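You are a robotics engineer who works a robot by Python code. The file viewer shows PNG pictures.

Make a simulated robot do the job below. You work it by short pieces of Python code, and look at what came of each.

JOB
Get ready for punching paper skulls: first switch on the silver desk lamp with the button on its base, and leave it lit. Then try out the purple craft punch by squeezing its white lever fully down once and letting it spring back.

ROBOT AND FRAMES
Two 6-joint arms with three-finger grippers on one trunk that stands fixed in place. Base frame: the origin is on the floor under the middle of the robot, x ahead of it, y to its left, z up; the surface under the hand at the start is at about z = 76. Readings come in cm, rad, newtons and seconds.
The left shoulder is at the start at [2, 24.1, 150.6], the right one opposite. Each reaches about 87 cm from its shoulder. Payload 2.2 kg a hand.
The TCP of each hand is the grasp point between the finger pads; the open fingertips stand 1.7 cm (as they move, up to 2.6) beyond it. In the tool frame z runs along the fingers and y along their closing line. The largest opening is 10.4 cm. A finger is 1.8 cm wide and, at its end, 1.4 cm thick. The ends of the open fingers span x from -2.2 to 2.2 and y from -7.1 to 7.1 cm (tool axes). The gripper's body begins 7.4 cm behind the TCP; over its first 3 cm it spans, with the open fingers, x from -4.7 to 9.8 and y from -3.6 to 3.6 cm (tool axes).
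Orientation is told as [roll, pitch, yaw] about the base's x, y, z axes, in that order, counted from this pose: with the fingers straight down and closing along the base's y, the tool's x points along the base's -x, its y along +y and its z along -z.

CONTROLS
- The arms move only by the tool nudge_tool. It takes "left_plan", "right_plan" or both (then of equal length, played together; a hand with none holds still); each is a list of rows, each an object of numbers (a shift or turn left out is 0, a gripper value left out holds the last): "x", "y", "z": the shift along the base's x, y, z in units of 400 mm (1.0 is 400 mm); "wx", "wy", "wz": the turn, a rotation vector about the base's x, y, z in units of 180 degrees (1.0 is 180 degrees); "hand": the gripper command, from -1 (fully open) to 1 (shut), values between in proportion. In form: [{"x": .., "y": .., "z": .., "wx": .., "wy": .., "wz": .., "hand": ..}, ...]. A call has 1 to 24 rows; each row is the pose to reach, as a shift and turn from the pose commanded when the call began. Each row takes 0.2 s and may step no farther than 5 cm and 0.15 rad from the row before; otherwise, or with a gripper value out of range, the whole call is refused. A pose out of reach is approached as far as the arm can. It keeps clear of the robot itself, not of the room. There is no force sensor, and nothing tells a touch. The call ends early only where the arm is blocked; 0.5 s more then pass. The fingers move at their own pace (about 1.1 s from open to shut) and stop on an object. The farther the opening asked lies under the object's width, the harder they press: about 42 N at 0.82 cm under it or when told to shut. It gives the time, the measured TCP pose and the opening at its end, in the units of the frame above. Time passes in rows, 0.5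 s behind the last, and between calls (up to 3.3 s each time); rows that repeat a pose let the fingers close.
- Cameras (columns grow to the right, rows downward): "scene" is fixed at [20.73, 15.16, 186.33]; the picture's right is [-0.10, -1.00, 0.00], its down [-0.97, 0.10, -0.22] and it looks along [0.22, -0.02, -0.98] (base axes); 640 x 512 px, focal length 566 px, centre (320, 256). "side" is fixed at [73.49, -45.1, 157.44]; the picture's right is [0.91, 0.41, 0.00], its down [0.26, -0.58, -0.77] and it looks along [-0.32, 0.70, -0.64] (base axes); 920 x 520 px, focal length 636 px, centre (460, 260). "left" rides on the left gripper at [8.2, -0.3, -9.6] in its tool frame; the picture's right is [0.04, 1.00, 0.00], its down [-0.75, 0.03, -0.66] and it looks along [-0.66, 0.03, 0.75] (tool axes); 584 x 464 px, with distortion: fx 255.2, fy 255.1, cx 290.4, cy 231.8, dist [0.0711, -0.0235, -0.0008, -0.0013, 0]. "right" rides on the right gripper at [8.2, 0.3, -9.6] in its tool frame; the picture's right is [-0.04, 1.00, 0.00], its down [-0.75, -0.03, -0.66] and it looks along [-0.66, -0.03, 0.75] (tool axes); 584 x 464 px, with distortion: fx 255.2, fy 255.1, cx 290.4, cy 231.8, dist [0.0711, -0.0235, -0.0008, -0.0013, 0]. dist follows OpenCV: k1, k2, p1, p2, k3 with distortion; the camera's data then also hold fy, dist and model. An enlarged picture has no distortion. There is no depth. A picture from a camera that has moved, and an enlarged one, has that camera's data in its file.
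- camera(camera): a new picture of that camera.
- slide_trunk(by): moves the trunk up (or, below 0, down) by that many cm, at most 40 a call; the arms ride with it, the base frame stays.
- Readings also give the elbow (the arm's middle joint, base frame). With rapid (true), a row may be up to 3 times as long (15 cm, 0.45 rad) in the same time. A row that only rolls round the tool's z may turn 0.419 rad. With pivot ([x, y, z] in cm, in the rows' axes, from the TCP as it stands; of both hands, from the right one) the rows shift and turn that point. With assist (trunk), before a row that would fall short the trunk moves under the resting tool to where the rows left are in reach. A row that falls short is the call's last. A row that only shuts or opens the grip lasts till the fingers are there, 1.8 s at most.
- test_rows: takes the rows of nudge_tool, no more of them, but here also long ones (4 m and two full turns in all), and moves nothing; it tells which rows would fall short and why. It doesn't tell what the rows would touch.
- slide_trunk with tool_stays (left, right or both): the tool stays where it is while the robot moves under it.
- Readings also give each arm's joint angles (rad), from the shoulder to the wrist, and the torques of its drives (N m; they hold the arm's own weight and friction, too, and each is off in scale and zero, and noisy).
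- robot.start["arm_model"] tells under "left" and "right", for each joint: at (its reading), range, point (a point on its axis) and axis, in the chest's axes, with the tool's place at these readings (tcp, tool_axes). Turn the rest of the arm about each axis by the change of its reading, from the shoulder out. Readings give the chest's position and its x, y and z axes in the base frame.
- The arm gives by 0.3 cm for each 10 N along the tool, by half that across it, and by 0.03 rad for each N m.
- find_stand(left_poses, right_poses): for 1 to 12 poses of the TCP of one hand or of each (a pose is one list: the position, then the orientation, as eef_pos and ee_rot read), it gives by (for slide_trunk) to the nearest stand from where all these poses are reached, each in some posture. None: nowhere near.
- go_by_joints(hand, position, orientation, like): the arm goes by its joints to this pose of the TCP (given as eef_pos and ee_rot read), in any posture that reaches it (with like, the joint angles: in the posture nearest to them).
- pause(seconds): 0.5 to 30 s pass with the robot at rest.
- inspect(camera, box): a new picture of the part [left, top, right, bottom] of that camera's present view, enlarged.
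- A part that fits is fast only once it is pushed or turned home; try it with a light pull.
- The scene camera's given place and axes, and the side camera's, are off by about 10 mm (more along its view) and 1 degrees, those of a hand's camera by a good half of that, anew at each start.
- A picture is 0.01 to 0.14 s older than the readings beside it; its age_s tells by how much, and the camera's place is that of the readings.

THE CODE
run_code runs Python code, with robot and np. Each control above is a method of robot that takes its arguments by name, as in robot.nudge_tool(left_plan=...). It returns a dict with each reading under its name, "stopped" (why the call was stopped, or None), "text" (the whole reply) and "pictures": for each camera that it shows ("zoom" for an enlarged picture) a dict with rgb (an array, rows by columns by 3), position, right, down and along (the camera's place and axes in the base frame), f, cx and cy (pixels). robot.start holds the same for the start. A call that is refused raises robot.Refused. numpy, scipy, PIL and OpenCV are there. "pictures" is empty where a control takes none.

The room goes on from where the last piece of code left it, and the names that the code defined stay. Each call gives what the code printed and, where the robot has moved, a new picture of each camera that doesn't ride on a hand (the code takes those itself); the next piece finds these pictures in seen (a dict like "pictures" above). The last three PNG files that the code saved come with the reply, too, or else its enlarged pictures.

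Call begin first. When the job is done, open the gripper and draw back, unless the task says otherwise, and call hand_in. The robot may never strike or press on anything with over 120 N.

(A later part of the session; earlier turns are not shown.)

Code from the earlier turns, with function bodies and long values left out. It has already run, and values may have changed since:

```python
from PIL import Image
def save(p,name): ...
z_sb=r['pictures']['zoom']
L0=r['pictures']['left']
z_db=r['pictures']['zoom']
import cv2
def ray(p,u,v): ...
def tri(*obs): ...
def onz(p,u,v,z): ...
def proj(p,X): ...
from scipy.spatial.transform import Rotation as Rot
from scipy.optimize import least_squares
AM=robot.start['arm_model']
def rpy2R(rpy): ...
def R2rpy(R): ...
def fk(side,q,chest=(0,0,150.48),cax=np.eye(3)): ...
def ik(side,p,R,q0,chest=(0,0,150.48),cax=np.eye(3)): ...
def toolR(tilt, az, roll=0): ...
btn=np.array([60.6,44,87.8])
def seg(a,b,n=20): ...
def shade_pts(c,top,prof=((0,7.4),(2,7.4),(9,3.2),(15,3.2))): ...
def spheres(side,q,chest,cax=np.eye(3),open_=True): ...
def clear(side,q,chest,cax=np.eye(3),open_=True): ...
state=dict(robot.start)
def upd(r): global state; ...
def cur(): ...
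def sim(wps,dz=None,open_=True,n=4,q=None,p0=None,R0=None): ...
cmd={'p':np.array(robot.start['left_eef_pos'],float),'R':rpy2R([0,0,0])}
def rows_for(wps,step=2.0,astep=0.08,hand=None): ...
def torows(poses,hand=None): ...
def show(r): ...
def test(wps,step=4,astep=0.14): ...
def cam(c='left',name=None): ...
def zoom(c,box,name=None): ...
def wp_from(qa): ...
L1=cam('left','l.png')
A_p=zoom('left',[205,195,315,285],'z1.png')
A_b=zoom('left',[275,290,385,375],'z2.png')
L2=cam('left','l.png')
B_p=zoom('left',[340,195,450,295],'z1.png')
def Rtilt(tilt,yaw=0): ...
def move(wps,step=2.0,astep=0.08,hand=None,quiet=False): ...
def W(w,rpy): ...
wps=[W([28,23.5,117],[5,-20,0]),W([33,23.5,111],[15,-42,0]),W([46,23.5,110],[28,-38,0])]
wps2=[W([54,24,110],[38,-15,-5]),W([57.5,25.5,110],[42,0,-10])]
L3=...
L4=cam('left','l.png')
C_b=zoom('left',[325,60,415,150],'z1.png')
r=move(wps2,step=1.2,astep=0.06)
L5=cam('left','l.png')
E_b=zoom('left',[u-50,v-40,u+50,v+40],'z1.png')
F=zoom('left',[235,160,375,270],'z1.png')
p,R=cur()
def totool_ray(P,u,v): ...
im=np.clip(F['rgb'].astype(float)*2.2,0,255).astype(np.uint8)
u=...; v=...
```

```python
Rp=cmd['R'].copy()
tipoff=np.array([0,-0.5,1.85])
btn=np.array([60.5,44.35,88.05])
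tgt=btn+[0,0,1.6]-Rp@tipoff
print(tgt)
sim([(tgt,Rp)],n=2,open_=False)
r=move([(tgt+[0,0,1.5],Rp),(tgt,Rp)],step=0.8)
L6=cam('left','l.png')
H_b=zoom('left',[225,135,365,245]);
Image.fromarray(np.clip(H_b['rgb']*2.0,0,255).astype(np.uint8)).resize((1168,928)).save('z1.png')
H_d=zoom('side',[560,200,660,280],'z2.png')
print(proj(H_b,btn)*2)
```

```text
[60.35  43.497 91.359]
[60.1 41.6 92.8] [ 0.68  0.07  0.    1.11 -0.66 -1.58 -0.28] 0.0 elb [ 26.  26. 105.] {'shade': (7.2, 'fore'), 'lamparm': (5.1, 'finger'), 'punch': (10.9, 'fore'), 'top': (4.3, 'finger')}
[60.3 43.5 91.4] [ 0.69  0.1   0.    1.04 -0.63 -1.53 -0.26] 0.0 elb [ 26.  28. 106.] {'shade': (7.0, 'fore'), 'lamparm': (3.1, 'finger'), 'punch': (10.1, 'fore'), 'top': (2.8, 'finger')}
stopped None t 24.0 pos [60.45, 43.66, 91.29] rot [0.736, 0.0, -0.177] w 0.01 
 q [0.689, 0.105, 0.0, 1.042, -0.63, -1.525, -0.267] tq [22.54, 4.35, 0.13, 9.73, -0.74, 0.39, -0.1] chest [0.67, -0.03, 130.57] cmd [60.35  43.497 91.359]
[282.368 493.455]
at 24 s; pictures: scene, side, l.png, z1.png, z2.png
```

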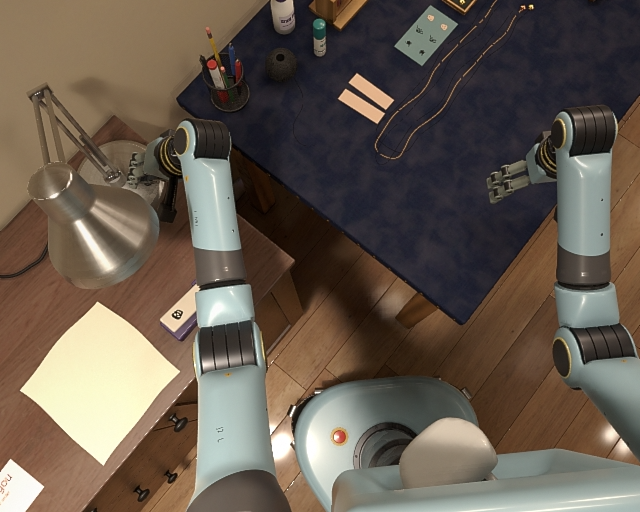

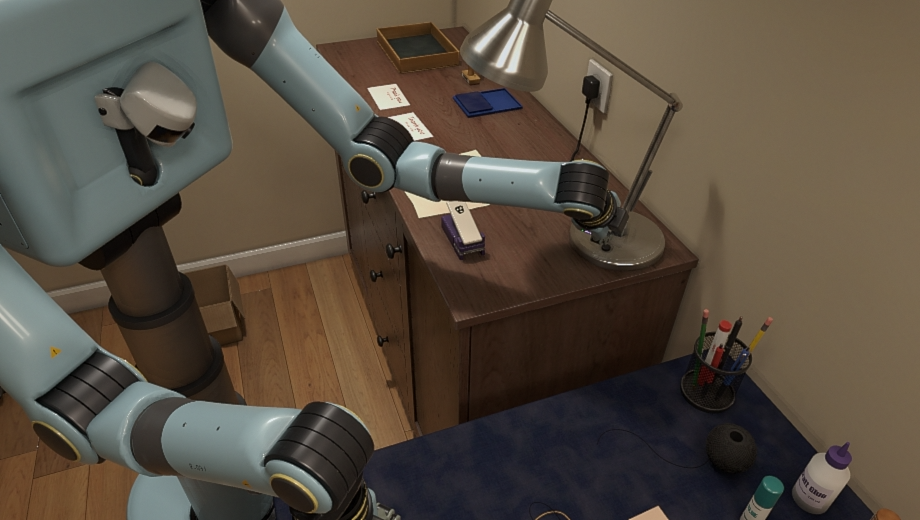

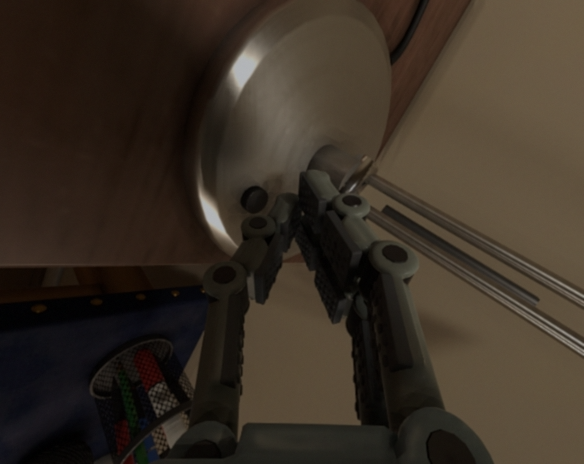

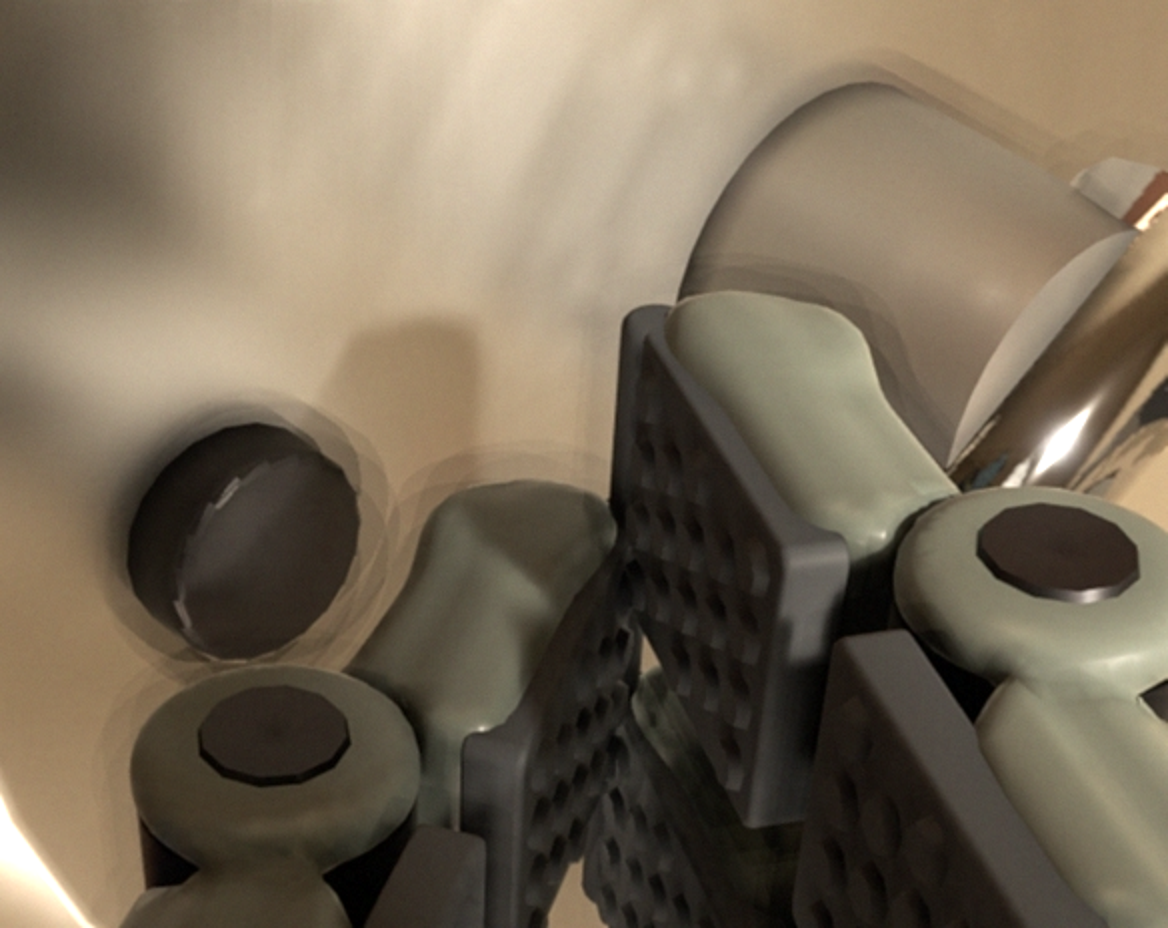

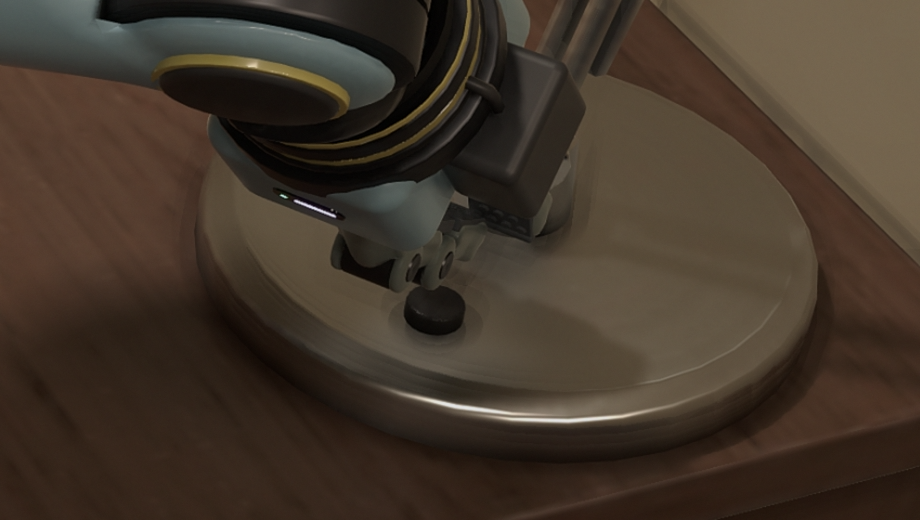

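```python
print(tri((E_b,322,230),(H_b,135,278)))
m=AM
# nominal camera in tool frame
p,R=cur()
Cn=np.array([L6['right'],L6['down'],L6['along']]).T
Ct=R.T@Cn; ct=R.T@(L6['position']-p); print(Ct,ct)
def corr(P,x):
    # x: translation (camera axes), rotation (camera axes)
    C=np.array([P['right'],P['down'],P['along']]).T
    Q=dict(P);Q['position']=P['position']+C@x[:3];C2=C@Rot.from_rotvec(x[3:6]).as_matrix()
    Q['right'],Q['down'],Q['along']=C2.T;return Q
obs={'btn':[(E_b,322,230),(H_b,135,278),(C_b,300,252),(A_b,132,267),(L3,385.5,160),(L0,270,254)],
     'skull':[(L0,221.5,128.5),(A_p,336,331),(B_p,553,316)],
     'tcorner':[(L0,263,273),(L1,281,338),(L2,353,335),(L3,297,139),(L4,238,127)],
     'dcorner':[(L0,107,164),(L2,263,266)],
     'pap1':[(L0,232,28),(L1,285,166),(L2,488,152)],
     'pap2':[(L0,336,151),(L1,379,256),(L2,542,259)]}
keys=list(obs);X0=np.concatenate([tri(*obs[k])[0] for k in keys])
def res(x):
    out=[]
    for i,k in enumerate(keys):
        X=x[6+3*i:9+3*i]
        for P,u,v in obs[k]:
            o,d=ray(corr(P,x[:6]),u,v);e=X-o;n=np.linalg.norm(e)
            s=0.05+n*(0.002 if P['f']>400 else 0.005)
            out+=list(np.cross(d,e)/s)
    # closing line of the fingers lies at tool y=0
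    o,d=ray(corr(H_b,x[:6]),307,255);o=R.T@(o-p);d=R.T@d;t=(0.9-o[0])/d[0];out.append((o+d*t)[1]/0.1)
    out+=list(x[:3]/0.5)+list(x[3:6]/0.01)
    return np.array(out)
s=least_squares(res,np.r_[np.zeros(6),X0],loss='soft_l1');xc=s.x[:6]
print(xc,np.abs(s.fun).max(),np.sqrt(np.mean(s.fun**2)));print(dict(zip(keys,s.x[6:].reshape(-1,3))))
Hc=corr(H_b,xc)
def tool_at_x(P,u,v,x):
    o,d=ray(P,u,v);o=R.T@(o-p);d=R.T@d;return o+d*(x-o[0])/d[0]
for nm,u,v,x in (('tip corner',222,250,0.8),('tip end',270,241,0.8),('knuckle',137,367,1.0),('other tip',360,146,2.1),('other corner',430,165,2.1),('other knuckle',528,275,2.3)):
    a=tool_at_x(Hc,u,v,x);print(nm,a,'rel world',R@[0,a[1],a[2]])
print('tcp',p)
```

```text
(array([59.88, 43.52, 89.1 ]), [0.06, 0.06])
[[ 0.041 -0.754 -0.655]
 [ 0.999  0.032  0.025]
 [ 0.002 -0.656  0.755]] [ 8.225 -0.145 -9.765]
[-0.433 -0.128  0.678  0.001 -0.005 -0.003] 5.343627302460128 0.7499424518312882
{'btn': array([60.671, 43.786, 87.836]), 'skull': array([35.27 , 38.53 , 91.103]), 'tcorner': array([82.072, 40.508, 74.413]), 'dcorner': array([43.849, 18.262, 84.778]), 'pap1': array([25.981, 40.062, 85.481]), 'pap2': array([39.635, 54.117, 85.637])}
tip corner [ 0.8   -0.987  1.773] rel world [ 0.081  0.452 -1.977]
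tip end [ 0.8   -0.411  2.014] rel world [ 0.184  1.031 -1.769]
knuckle [ 1.    -1.737 -0.756] rel world [-0.316 -1.767 -0.606]
other tip [2.1   0.572 2.042] rel world [ 0.316  1.767 -1.129]
other corner [2.1   1.337 1.656] rel world [ 0.37  2.07 -0.33]
other knuckle [ 2.3    1.98  -0.782] rel world [0.166 0.928 1.909]
tcp [60.45 43.66 91.29]
at 24 s; pictures: none, as the robot has not moved
```

```python
def overlay_btn(P,c,rad=0.78,h=0.55,gain=2.2,half=110,center=None):
    im=np.clip(P['rgb']*gain,0,255).astype(np.uint8).copy()
    for dz,col in ((0,(0,255,0)),(-h,(255,0,0))):
        for t in np.linspace(0,2*np.pi,28,endpoint=False):
            u,v=proj(P,np.array(c)+[rad*np.cos(t),rad*np.sin(t),dz]);cv2.circle(im,(int(round(u)),int(round(v))),1,col,-1)
    u,v=center
    return np.array(Image.fromarray(im).crop((u-half,v-half,u+half,v+half)).resize((440,440)))
for P in (E_b,H_b,C_b,A_b,z_sb,z_db): print(P['f'],P['cx'],P['cy'],P['position'],P['age_s'])
H2=zoom('left',[205,155,305,235]);print(H2['position'],H2['f'],H2['cx'],H2['cy'],proj(H2,btn))
print(L5['position'],L6['position'],proj(L5,btn),proj(L6,btn))
ims=[overlay_btn(E_b,btn,center=(310,225)),overlay_btn(H_b,btn,center=(125,270)),overlay_btn(C_b,btn,center=(295,240))]
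ims2=[overlay_btn(H2,btn,center=(290,250)),overlay_btn(z_sb,btn,center=(354,285),half=55),overlay_btn(z_db,btn,center=(387,325),half=55)]
Image.fromarray(np.vstack([np.hstack(ims),np.hstack(ims2)])).save('o.png')
```

```text
1498.9 392.9 653.4 [ 50.63  34.64 101.27] 0.032
1070.3 272.6 404.2 [51.18 38.55 98.43] 0.043
1355.2 -122.5 887.6 [45.9  28.57 97.05] 0.031
1367.3 82.2 -300.2 [ 12.57  40.79 112.25] 0.034
2636.8 1157.8 633.0 [ 20.73  15.16 186.33] 0.042
3309.6 -372.0 390.0 [ 73.49 -45.1  157.44] 0.051
[51.18 38.55 98.43] 1482.8 495.5 443.4 [313.436 225.237]
[ 50.63  34.64 101.27] [51.18 38.55 98.43] [279.423 157.153] [258.955 194.142]
at 24 s; pictures: o.png
```

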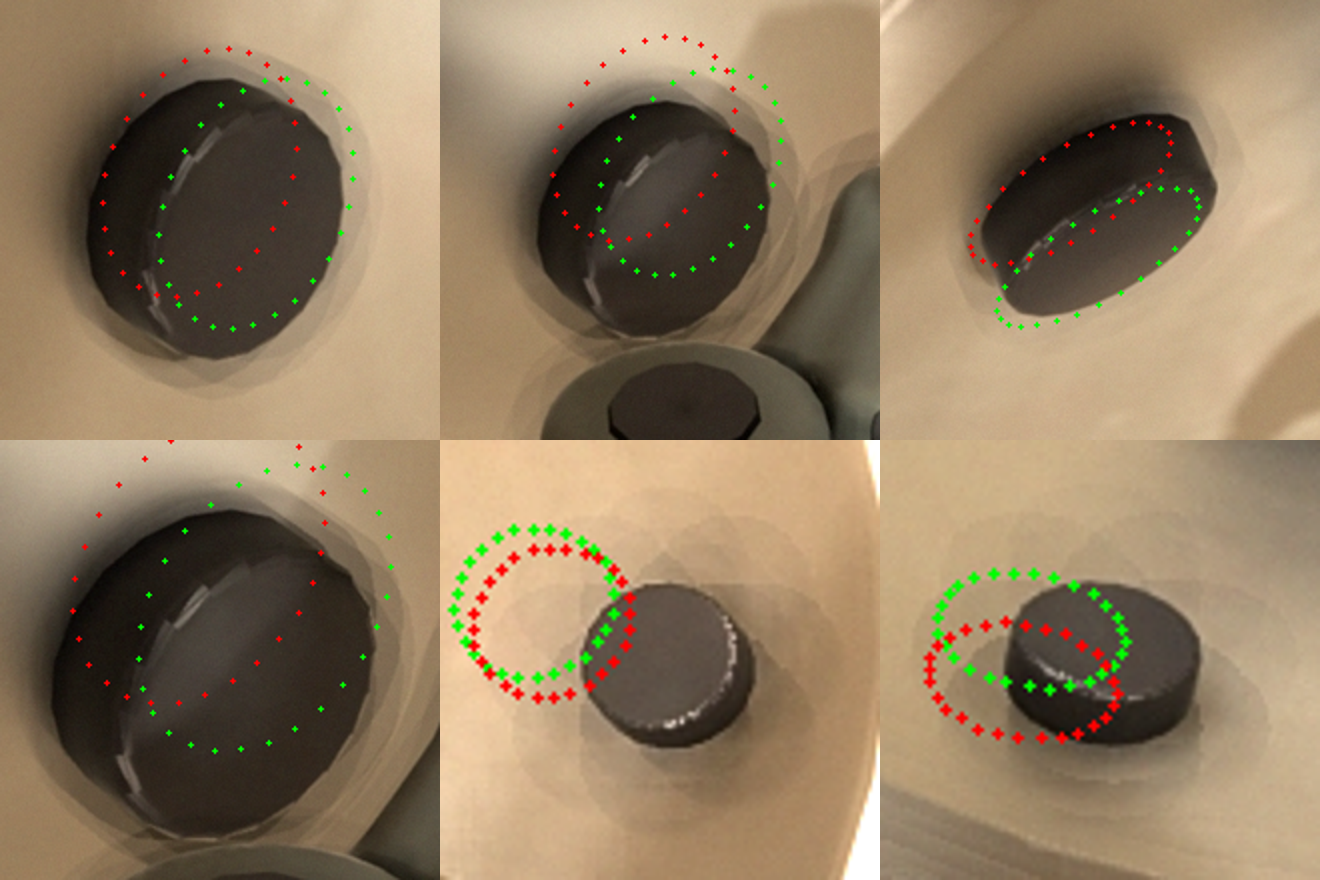

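```python
tipw=p+R@[0,-0.987,1.773]
for dist in (14.4,14.8,15.2):
    for P,nm in ((Hc,'corr'),):
        o,d=ray(P,135,278);b=o+d*dist;print(nm,dist,b,'btn-tip',b-tipw,'tool',R.T@(b-p))
# check with the side camera: fingertip vs button
print('side: predicted tip-btn px',proj(H_d,tipw)-proj(H_d,ray(Hc,135,278)[0]+ray(Hc,135,278)[1]*14.8))
print('side: predicted knuckle(-x face)-btn px',proj(H_d,p+R@[-1,-1.737,-0.756])-proj(H_d,ray(Hc,135,278)[0]+ray(Hc,135,278)[1]*14.8), 'seen',np.array([447,262])-np.array([435,304]))
Gs=zoom('scene',[105,140,185,204],'z2.png')
b=ray(Hc,135,278)[0]+ray(Hc,135,278)[1]*14.8
bs=proj(Gs,onz(z_sb,354,285,88))
im=Gs['rgb'].copy();sh=bs-proj(Gs,b)
for a in ([1,-1.737,-0.756],[2.3,1.98,-0.782],[2.1,0.572,2.04]):
    u,v=proj(Gs,p+R@a)+sh;cv2.circle(im,(int(u),int(v)),2,(0,255,0),-1)
cv2.circle(im,(int(bs[0]),int(bs[1])),2,(255,0,0),-1)
Image.fromarray(im).resize((1280,1024)).save('z2.png')
```

```text
corr 14.4 [60.713 43.772 87.887] btn-tip [ 0.182 -0.339 -1.427] tool [-0.239 -2.169  2.628]
corr 14.8 [60.968 43.917 87.614] btn-tip [ 0.437 -0.195 -1.699] tool [-0.464 -2.213  2.955]
corr 15.2 [61.222 44.061 87.341] btn-tip [ 0.691 -0.05  -1.972] tool [-0.689 -2.258  3.283]
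side: predicted tip-btn px [ -5.009 -58.047]
side: predicted knuckle(-x face)-btn px [  1.515 -41.843] seen [ 12 -42]
at 24 s; pictures: z2.png
```

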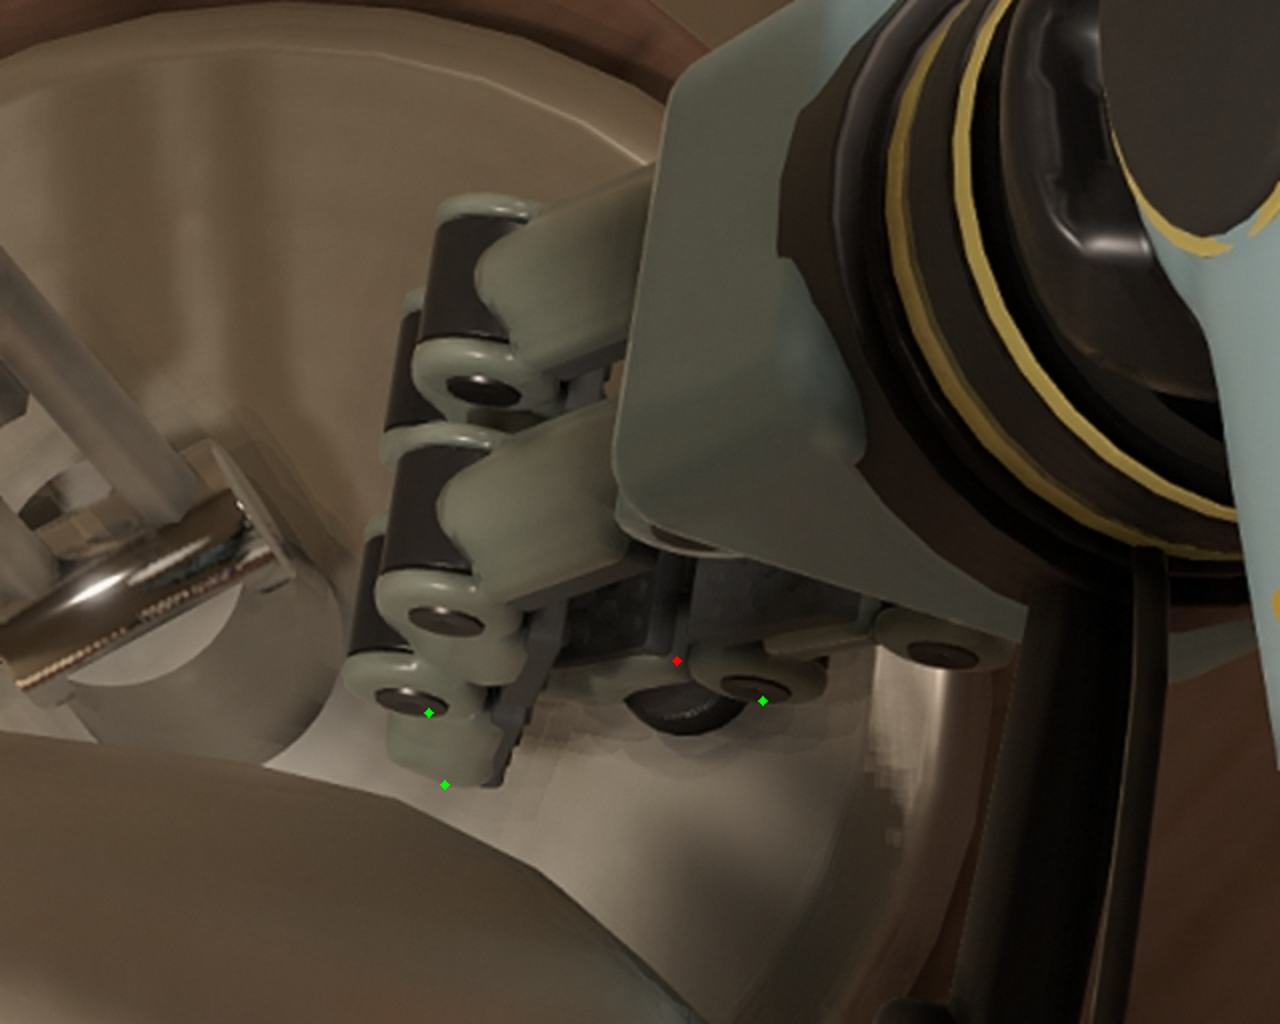

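```python
def ext_force(r):
    q=r['left_joint angles'];t,Rt,P,A=fk('left',q,r['chest position'],r['chest axes'])
    return np.array(r['left_joint torques'])
def look(n='z1.png',box=(235,145,345,232),gain=2.0):
    Z=zoom('left',box);Image.fromarray(np.clip(Z['rgb']*gain,0,255).astype(np.uint8)).resize((876,696)).save(n);return Z
base=cmd['p']+[0.15,-0.35,0]
r=move([(base+[0,0,-0.4],Rp),(base+[0,0,-1.1],Rp)],step=0.4)
Z1=look()
Zd=zoom('side',[560,200,660,280],'z2.png')
```

```text
stopped None t 25.4 pos [60.57, 43.3, 90.24] rot [0.736, 0.0, -0.177] w 0.01 
 q [0.696, 0.094, 0.0, 0.998, -0.639, -1.497, -0.241] tq [21.85, 3.13, 0.4, 10.84, -0.83, 0.28, -0.04] chest [0.67, -0.03, 130.57] cmd [60.5   43.147 90.259]
at 25 s; pictures: scene, side, z1.png, z2.png
```

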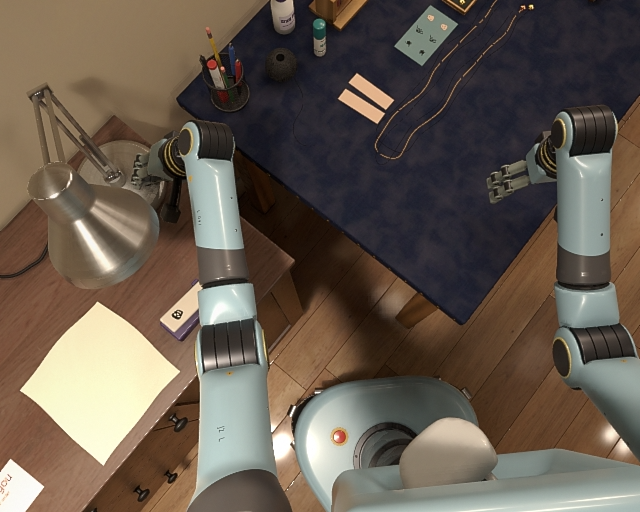

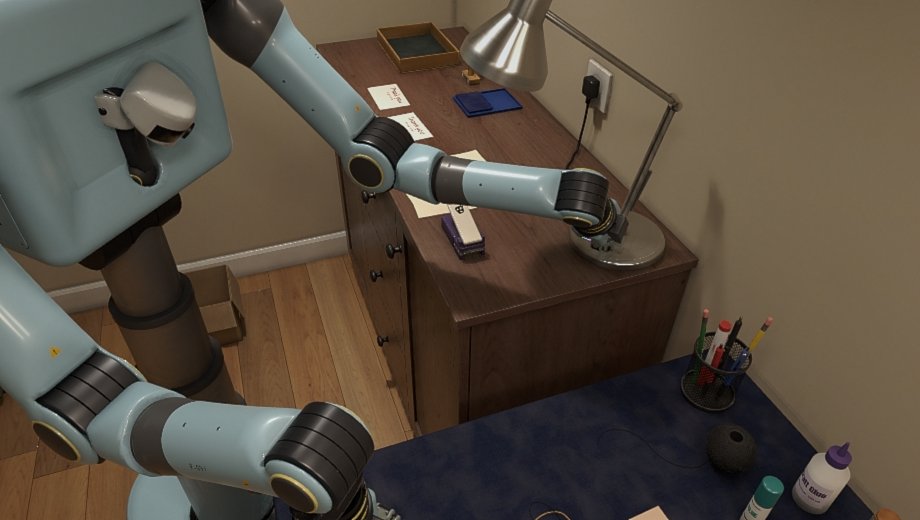

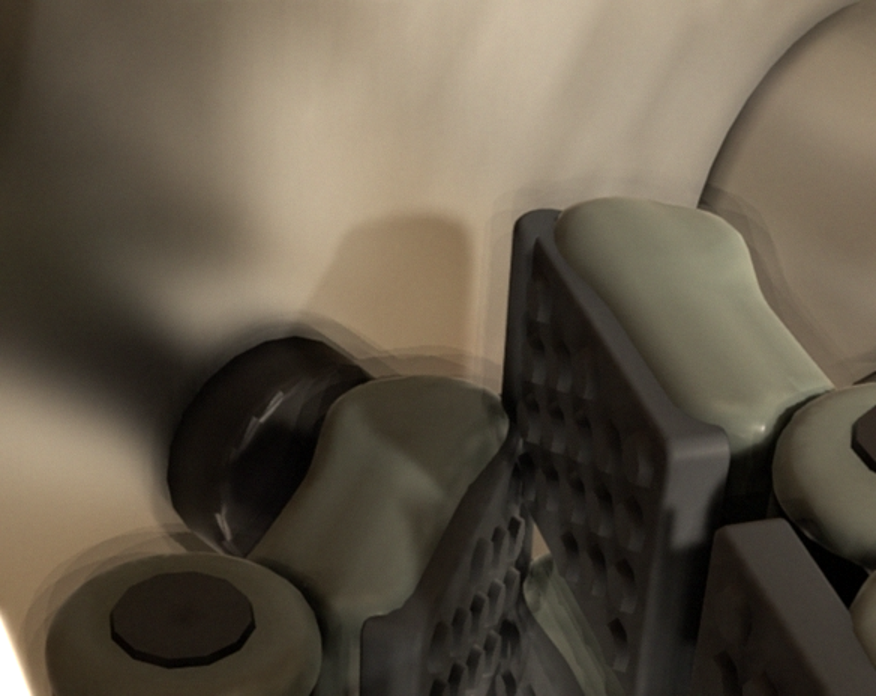

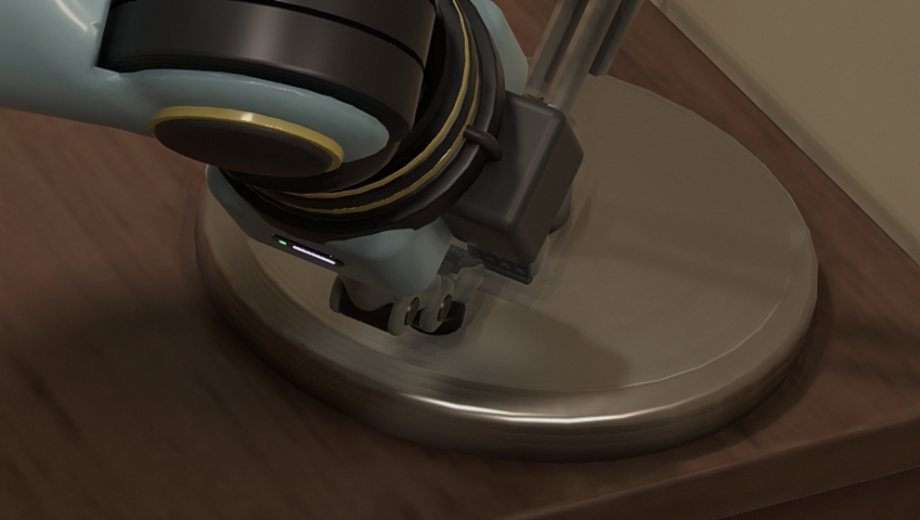

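```python
def bright(P): return P['rgb'][225:290,490:550].mean(), P['rgb'][120:150,480:520].mean()
b0=bright(cam('side'));print(b0);tq0=np.array(state['left_joint torques'])
for dz in (-1.35,-1.6,-1.85,-2.1):
    r=move([(base+[0,0,dz],Rp)],step=0.4,quiet=True)
    if r is None: break
    b=bright(cam('side'));dt=np.array(r['left_joint torques'])-tq0
    print(dz,r['left_eef_pos'],r['left_ee_rot'],r['left_gripper_width'],dt,b)
    if abs(b[0]-b0[0])>5 or abs(b[1]-b0[1])>5 or dt[0]<-8: break
Z2=look()
```

```text
(np.float64(61.55188034188034), np.float64(73.56666666666666))
-1.35 [60.57, 43.3, 90.02] [0.736, 0.0, -0.177] 0.01 [-0.14  0.82 -0.01 -0.4   0.    0.11  0.  ] (np.float64(61.441538461538464), np.float64(73.58833333333334))
-1.6 [60.47, 43.29, 89.74] [0.736, 0.002, -0.177] 0.01 [-0.61 -0.09  0.06 -0.93  0.07  0.26  0.01] (np.float64(61.37222222222222), np.float64(73.50805555555556))
-1.85 [60.5, 43.3, 89.62] [0.736, 0.0, -0.177] 0.01 [-0.66 -0.38 -0.3  -1.56  0.24  0.28  0.12] (np.float64(98.5531623931624), np.float64(81.08222222222223))
at 27 s; pictures: scene, side, z1.png
```

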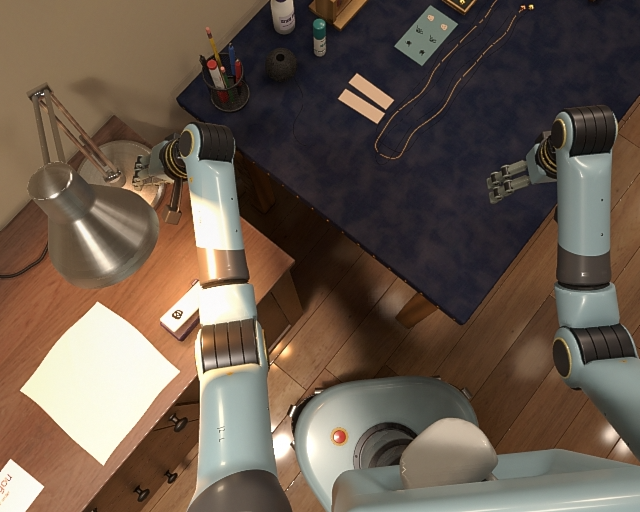

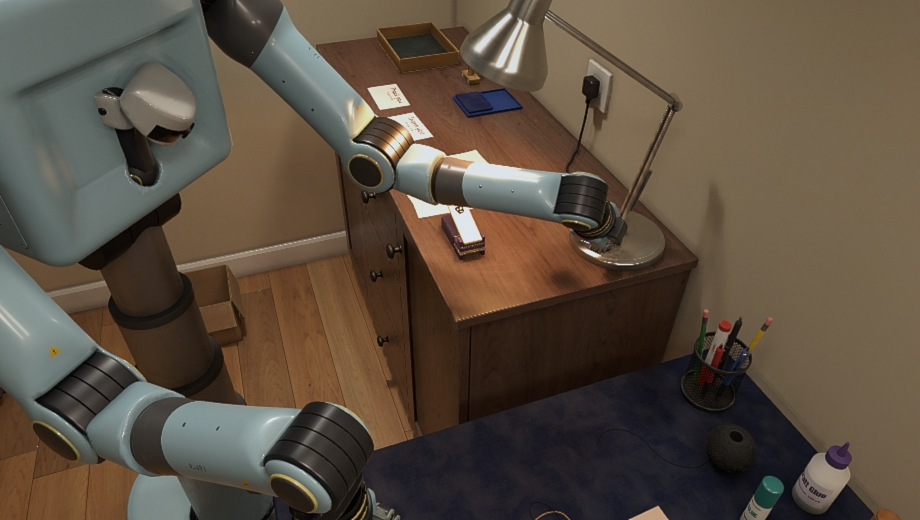

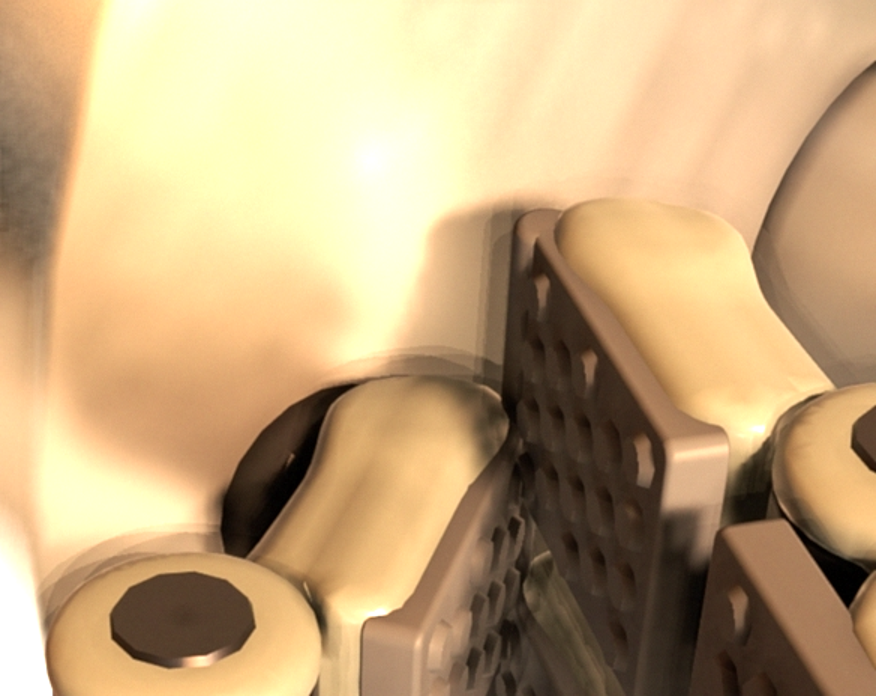

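```python
r=move([(base+[0,0,1.5],Rp),wps2[1],wps2[0],wps[2]],step=1.2,astep=0.06)
print(bright(cam('side')))
```

```text
stopped None t 31.0 pos [57.63, 33.53, 95.18] rot [0.49, -0.664, -0.003] w 0.01 
 q [0.339, -0.016, 0.0, 1.705, -0.515, -1.382, 0.098] tq [17.28, 1.15, 0.45, 10.63, -0.52, 1.18, -0.05] chest [0.66, -0.03, 130.57] cmd [57.524 33.453 95.25 ]
(np.float64(96.19623931623931), np.float64(81.60194444444444))
at 31 s; pictures: scene, side
```

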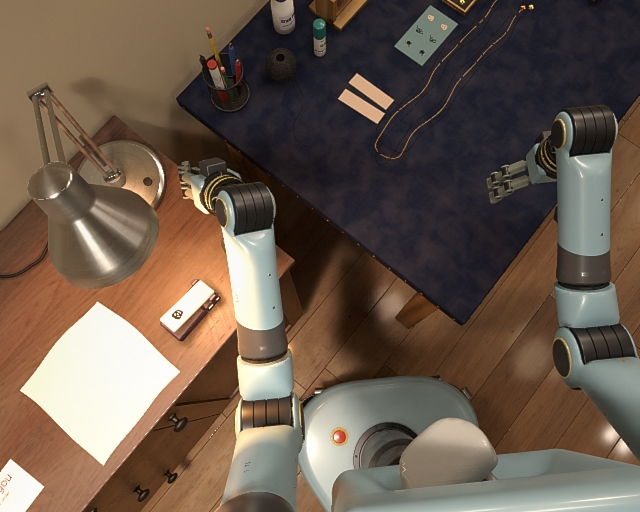

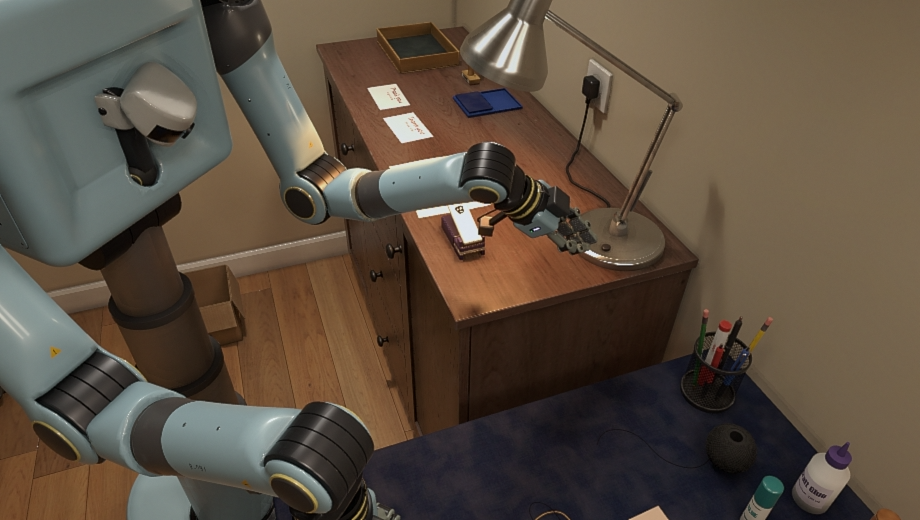

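```python
offs=np.array([35.27,38.53,91.10])-np.array([34.91,38.28,91.94])
fA,fB,hA,hB=[np.array(a)+offs for a in ([34.36,41.17,92.34],[32.05,38.83,92.45],[40.83,34.53,89.75],[38.51,32.28,89.82])]
fe=(fA+fB)/2;he=(hA+hB)/2;ul=(fe-he)/np.linalg.norm(fe-he);print(fe,he,ul,np.degrees(np.arcsin(ul[2])),np.degrees(np.arctan2(ul[1],ul[0])))
Ac=corr(A_p,xc)
for nm,X in (('fA',fA),('fB',fB),('hA',hA),('hB',hB)): print(nm,proj(Ac,X))
Rk=rpy2R(np.radians([-25,0,44.5]));print(Rk)
cp=fe-ul*1.5
hover=cp+[0,0,2.1+2.5]
def WR(w,R): return (np.array(w)+R[:,2]*21.2,R)
q=sim([wps[2]],dz=0,n=1,open_=False)
wps3=[wps[1],wps[0],W([23,29,119],[0,-12,10]),W([21.5,39,118],[-12,-5,32]),(hover+[-3,0,1.5],Rk),(hover,Rk)]
q=sim(wps3+[(hover-[0,0,6],Rk)],dz=0,n=2,open_=False,q=q)
```

```text
[33.565 40.25  91.555] [40.03  33.655 88.945] [-0.674  0.687  0.272] 15.780936059960917 134.42969331196974
fA [462.134 332.657]
fB [356.959 258.974]
hA [206.241 417.571]
hB [111.209 359.845]
[[-0.713 -0.635  0.296]
 [-0.701  0.646 -0.301]
 [ 0.    -0.423 -0.906]]
[57.5 33.5 95.2] [ 0.33 -0.01  0.    1.08 -0.69 -0.85  0.49] 0.0 elb [ 15.  24. 119.] {'shade': (6.1, 'wrist'), 'lamparm': (14.0, 'finger'), 'punch': (8.3, 'cam'), 'top': (7.0, 'finger')}
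[52.2 31.3 95.5] [ 0.11 -0.01  0.    1.38 -0.53 -0.85  0.36] 0.0 elb [  8.  24. 117.] {'shade': (5.8, 'wrist'), 'lamparm': (17.8, 'finger'), 'punch': (6.7, 'cam'), 'top': (7.3, 'finger')}
[46.7 29.  95.8] [-0.08 -0.02  0.    1.61 -0.38 -0.81  0.26] 0.0 elb [  2.  24. 116.] {'shade': (7.4, 'wrist'), 'lamparm': (21.3, 'wrist'), 'punch': (8.1, 'cam'), 'top': (7.6, 'finger')}
[41.  27.2 96.5] [-0.17 -0.02  0.    1.8  -0.22 -1.08  0.1 ] 0.0 elb [ -2.  23. 116.] {'shade': (7.2, 'wrist'), 'lamparm': (21.2, 'wrist'), 'punch': (6.8, 'finger'), 'top': (8.2, 'finger')}
[35.2 25.3 97.2] [-0.24 -0.02  0.    1.94 -0.11 -1.33  0.01] 0.0 elb [ -4.  23. 117.] {'shade': (7.8, 'wrist'), 'lamparm': (21.7, 'wrist'), 'punch': (8.4, 'finger'), 'top': (8.9, 'finger')}
[31.3 27.6 97.7] [-0.31  0.09  0.    2.03  0.01 -1.42  0.14] 0.0 elb [ -6.  27. 117.] {'shade': (7.5, 'wrist'), 'lamparm': (21.4, 'wrist'), 'punch': (8.9, 'finger'), 'top': (12.1, 'finger')}
[27.3 29.8 98.3] [-0.39  0.24  0.    2.1   0.16 -1.47  0.29] 0.0 elb [ -9.  32. 119.] {'shade': (7.8, 'wrist'), 'lamparm': (21.6, 'wrist'), 'punch': (9.6, 'finger')}
[26.4 33.  97.8] [-0.43  0.47  0.    2.07  0.42 -1.37  0.58] 0.0 elb [ -9.  40. 122.] {'shade': (6.2, 'wrist'), 'lamparm': (20.1, 'wrist'), 'punch': (7.9, 'finger'), 'top': (10.7, 'finger')}
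[25.4 36.2 97.3] [-0.5   0.68  0.    2.01  0.67 -1.19  0.8 ] 0.0 elb [ -9.  46. 126.] {'shade': (6.2, 'wrist'), 'lamparm': (19.8, 'wrist'), 'punch': (6.9, 'finger'), 'top': (8.9, 'finger')}
[28.5 37.7 97.3] [-0.44  0.74  0.    1.89  0.85 -1.08  0.82] 0.0 elb [ -7.  47. 126.] {'shade': (4.4, 'wrist'), 'lamparm': (17.8, 'wrist'), 'punch': (4.2, 'finger'), 'top': (8.8, 'finger')}
[31.6 39.2 97.2] [-0.38  0.77  0.    1.77  1.03 -0.99  0.79] 0.0 elb [ -5.  48. 127.] {'shade': (3.5, 'wrist'), 'lamparm': (16.6, 'wrist'), 'punch': (2.6, 'finger'), 'top': (8.7, 'finger')}
[33.1 39.2 96.5] [-0.31  0.72  0.    1.72  1.01 -1.03  0.75] 0.0 elb [ -4.  47. 125.] {'shade': (2.4, 'wrist'), 'lamparm': (15.5, 'wrist'), 'punch': (1.9, 'finger'), 'top': (8.0, 'finger')}
[34.6 39.2 95.7] [-0.25  0.67  0.    1.66  0.99 -1.06  0.71] 0.0 elb [ -2.  45. 124.] {'shade': (1.4, 'wrist'), 'lamparm': (14.5, 'wrist'), 'punch': (1.7, 'finger'), 'top': (7.2, 'finger')}
[34.6 39.2 92.7] [-0.22  0.6   0.    1.55  0.97 -1.04  0.63] 0.0 elb [ -2.  44. 122.] {'shade': (3.2, 'wrist'), 'lamparm': (16.1, 'wrist'), 'punch': (-0.0, 'finger'), 'top': (4.2, 'finger')}
[34.6 39.2 89.7] [-0.18  0.55  0.    1.44  0.96 -1.    0.54] 0.0 elb [ -1.  42. 121.] {'shade': (5.5, 'wrist'), 'lamparm': (18.0, 'wrist'), 'punch': (0.1, 'finger'), 'top': (1.2, 'finger')}
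at 31 s; pictures: none, as the robot has not moved
```

```python
for ro,pi in ((-32,0),(-35,0),(-30,-6),(-33,-5),(-25,-12)):
    Rk=rpy2R(np.radians([ro,pi,44.5]));print(ro,pi,end=' ')
    sim([(cp+[0,0,2.1+1.5],Rk)],dz=0,n=1,open_=False,q=q)
r=upd(robot.slide_trunk(by=20,tool_stays='left'));show(r);print(r['right_eef_pos'],r['left_elbow'],'reach' in r['text'])
cmd['p'],cmd['R']=cur()
```

```text
-32 0 [34.6 39.2 94.7] [-0.28  0.68  0.    1.58  1.16 -0.93  0.56] 0.0 elb [ -3.  46. 124.] {'shade': (4.3, 'wrist'), 'lamparm': (17.3, 'wrist'), 'punch': (0.9, 'finger'), 'top': (6.2, 'finger')}
-35 0 [34.6 39.2 94.7] [-0.29  0.69  0.    1.56  1.25 -0.88  0.49] 0.0 elb [ -3.  46. 124.] {'shade': (5.3, 'wrist'), 'lamparm': (18.3, 'wrist'), 'punch': (1.0, 'finger'), 'top': (6.2, 'finger')}
-30 -6 [34.6 39.2 94.7] [-0.32  0.66  0.    1.65  1.01 -0.87  0.62] 0.0 elb [ -4.  45. 124.] {'shade': (4.4, 'wrist'), 'lamparm': (17.6, 'wrist'), 'punch': (0.9, 'finger'), 'top': (6.2, 'finger')}
-33 -5 [34.6 39.2 94.7] [-0.32  0.67  0.    1.62  1.11 -0.83  0.55] 0.0 elb [ -4.  46. 124.] {'shade': (5.2, 'wrist'), 'lamparm': (18.4, 'wrist'), 'punch': (0.9, 'finger'), 'top': (6.2, 'finger')}
-25 -12 [34.6 39.2 94.7] [-0.33  0.62  0.    1.73  0.76 -0.89  0.75] 0.0 elb [ -5.  44. 123.] {'shade': (4.0, 'wrist'), 'lamparm': (17.5, 'wrist'), 'punch': (0.8, 'finger'), 'top': (6.3, 'finger')}
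stopped None t 34.6 pos [57.65, 33.56, 95.16] rot [0.492, -0.663, -0.003] w 0.01 
 q [0.312, -0.01, 0.0, 1.075, -0.693, -0.85, 0.496] tq [16.17, 1.65, 0.14, 10.92, -0.6, 0.73, -0.18] chest [0.03, -0.02, 150.39] cmd [57.524 33.453 95.25 ]
[51.52, -24.03, 111.01] [15.72, 23.92, 118.88] False
at 35 s; pictures: scene, side
```

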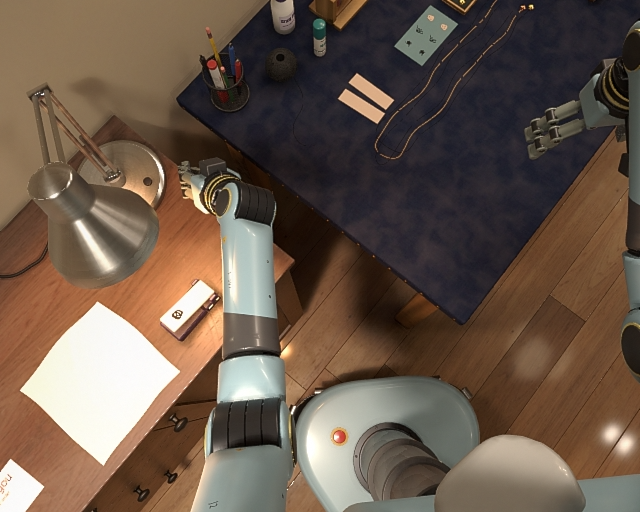

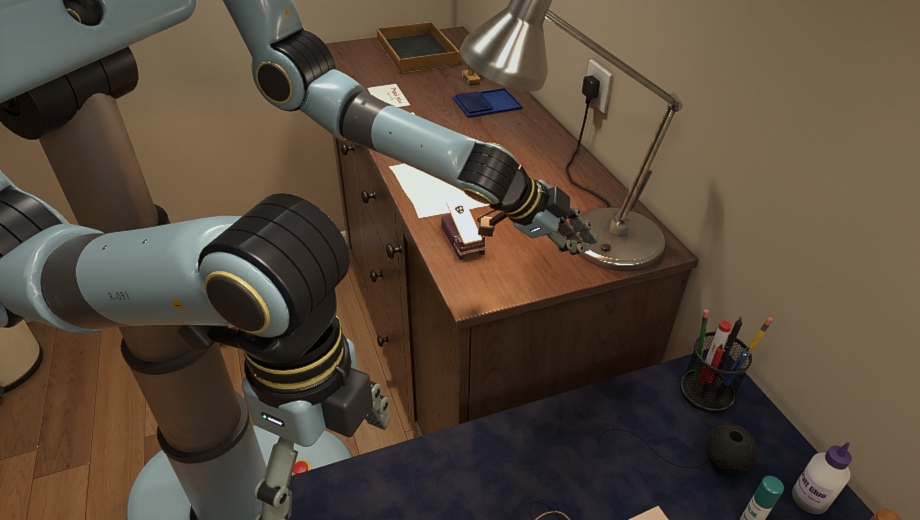

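```python
Rk=rpy2R(np.radians([-33,0,44.5]))
view=np.array([29.5,36.5,96.5])
wps3=[wps[1],wps[0],W([23,29,119],[0,-12,10]),W([21,39,117],[-16,-5,32]),(view,Rk)]
q=sim(wps3,n=1,open_=False)
t=robot.test_rows(left_plan=torows(rows_for(wps3,4.5,0.14)[:24]))['text'];print(t)
if 'every row' in t:
    r=move(wps3,step=1.8,astep=0.07)
    L7=cam('left','l.png')
```

```text
[46.7 29.  95.8] [-0.1  -0.02  0.    1.61 -0.38 -0.81  0.26] 0.0 elb [  2.  24. 116.] {'shade': (7.4, 'wrist'), 'lamparm': (21.3, 'wrist'), 'punch': (8.1, 'cam'), 'top': (7.6, 'finger')}
[35.2 25.3 97.2] [-0.26 -0.02  0.    1.94 -0.11 -1.34  0.01] 0.0 elb [ -4.  23. 116.] {'shade': (7.8, 'wrist'), 'lamparm': (21.7, 'wrist'), 'punch': (8.4, 'finger'), 'top': (8.9, 'finger')}
[27.3 29.8 98.3] [-0.41  0.24  0.    2.1   0.16 -1.47  0.3 ] 0.0 elb [ -9.  32. 119.] {'shade': (7.8, 'wrist'), 'lamparm': (21.6, 'wrist'), 'punch': (9.6, 'finger')}
[25.6 35.  96.7] [-0.53  0.66  0.    1.98  0.71 -1.12  0.75] 0.0 elb [ -9.  45. 125.] {'shade': (6.8, 'wrist'), 'lamparm': (20.6, 'wrist'), 'punch': (6.9, 'finger'), 'top': (8.2, 'finger')}
[29.5 36.5 96.5] [-0.51  0.75  0.    1.8   1.15 -0.8   0.69] 0.0 elb [ -8.  48. 127.] {'shade': (7.5, 'wrist'), 'lamparm': (20.9, 'wrist'), 'punch': (3.5, 'finger'), 'top': (8.0, 'finger')}
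every row is in reach
stopped None t 42.0 pos [29.31, 36.71, 96.65] rot [-0.576, 0.005, 0.782] w 0.01 
 q [-0.517, 0.761, 0.0, 1.803, 1.15, -0.798, 0.702] tq [3.87, 11.74, 0.15, 7.61, 0.31, 0.76, -0.03] chest [0.03, 0.0, 150.38] cmd [29.5 36.5 96.5]
at 42 s; pictures: scene, side, l.png
```

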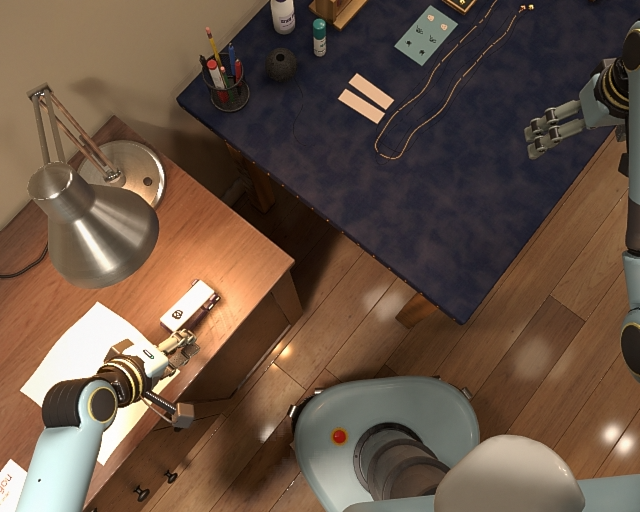

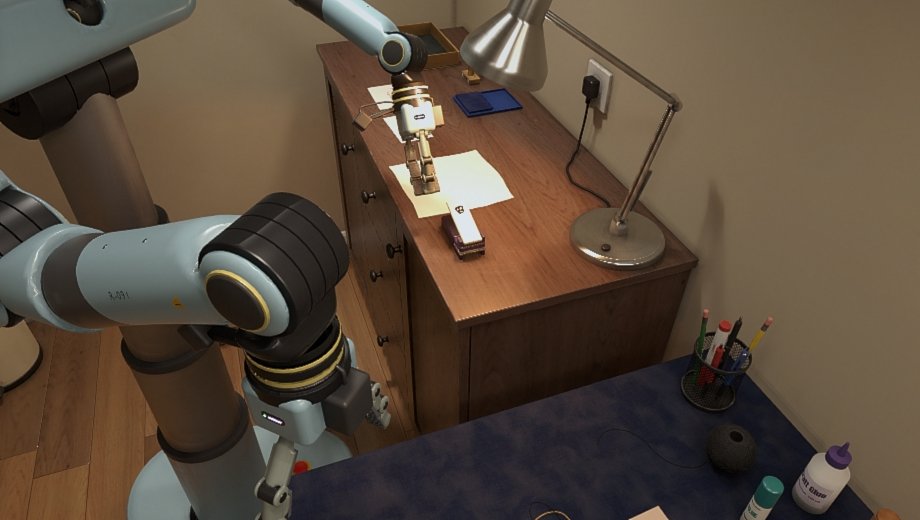

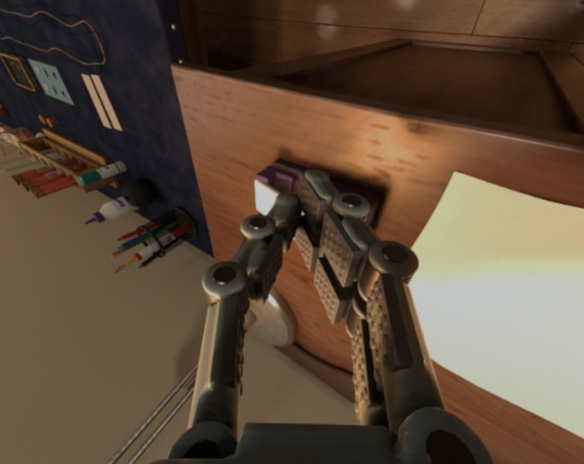

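```python
uh=np.array([ul[0],ul[1],0]);uh/=np.linalg.norm(uh);vh=np.array([uh[1],-uh[0],0])
tip2=np.array([0,0.9,1.95])
print('tip offset',Rk@tip2,(Rk@tip2)@uh)
cp=fe-ul*1.4
hov=cp+[0,0,1.7]-Rk@tip2;print(cp,hov)
r=move([(hov+[-2,-1,0.8],Rk),(hov,Rk)],step=1.0)
K1=zoom('left',[170,70,390,245],'z1.png')
Kd=zoom('side',[410,165,520,270],'z2.png')
Ks=zoom('scene',[125,260,235,350],'z3.png')
```

```text
tip offset [ 0.215 -0.219 -2.126] -0.3072423758157592
[34.508 39.288 91.174] [34.293 39.507 95.   ]
stopped None t 43.7 pos [34.31, 39.6, 95.08] rot [-0.575, 0.006, 0.783] w 0.01 
 q [-0.323, 0.703, 0.0, 1.595, 1.208, -0.899, 0.553] tq [4.85, 12.88, -0.07, 8.29, 0.3, 0.71, -0.06] chest [0.04, 0.0, 150.38] cmd [34.293 39.507 95.   ]
at 44 s; pictures: scene, side, z1.png, z2.png, z3.png
```

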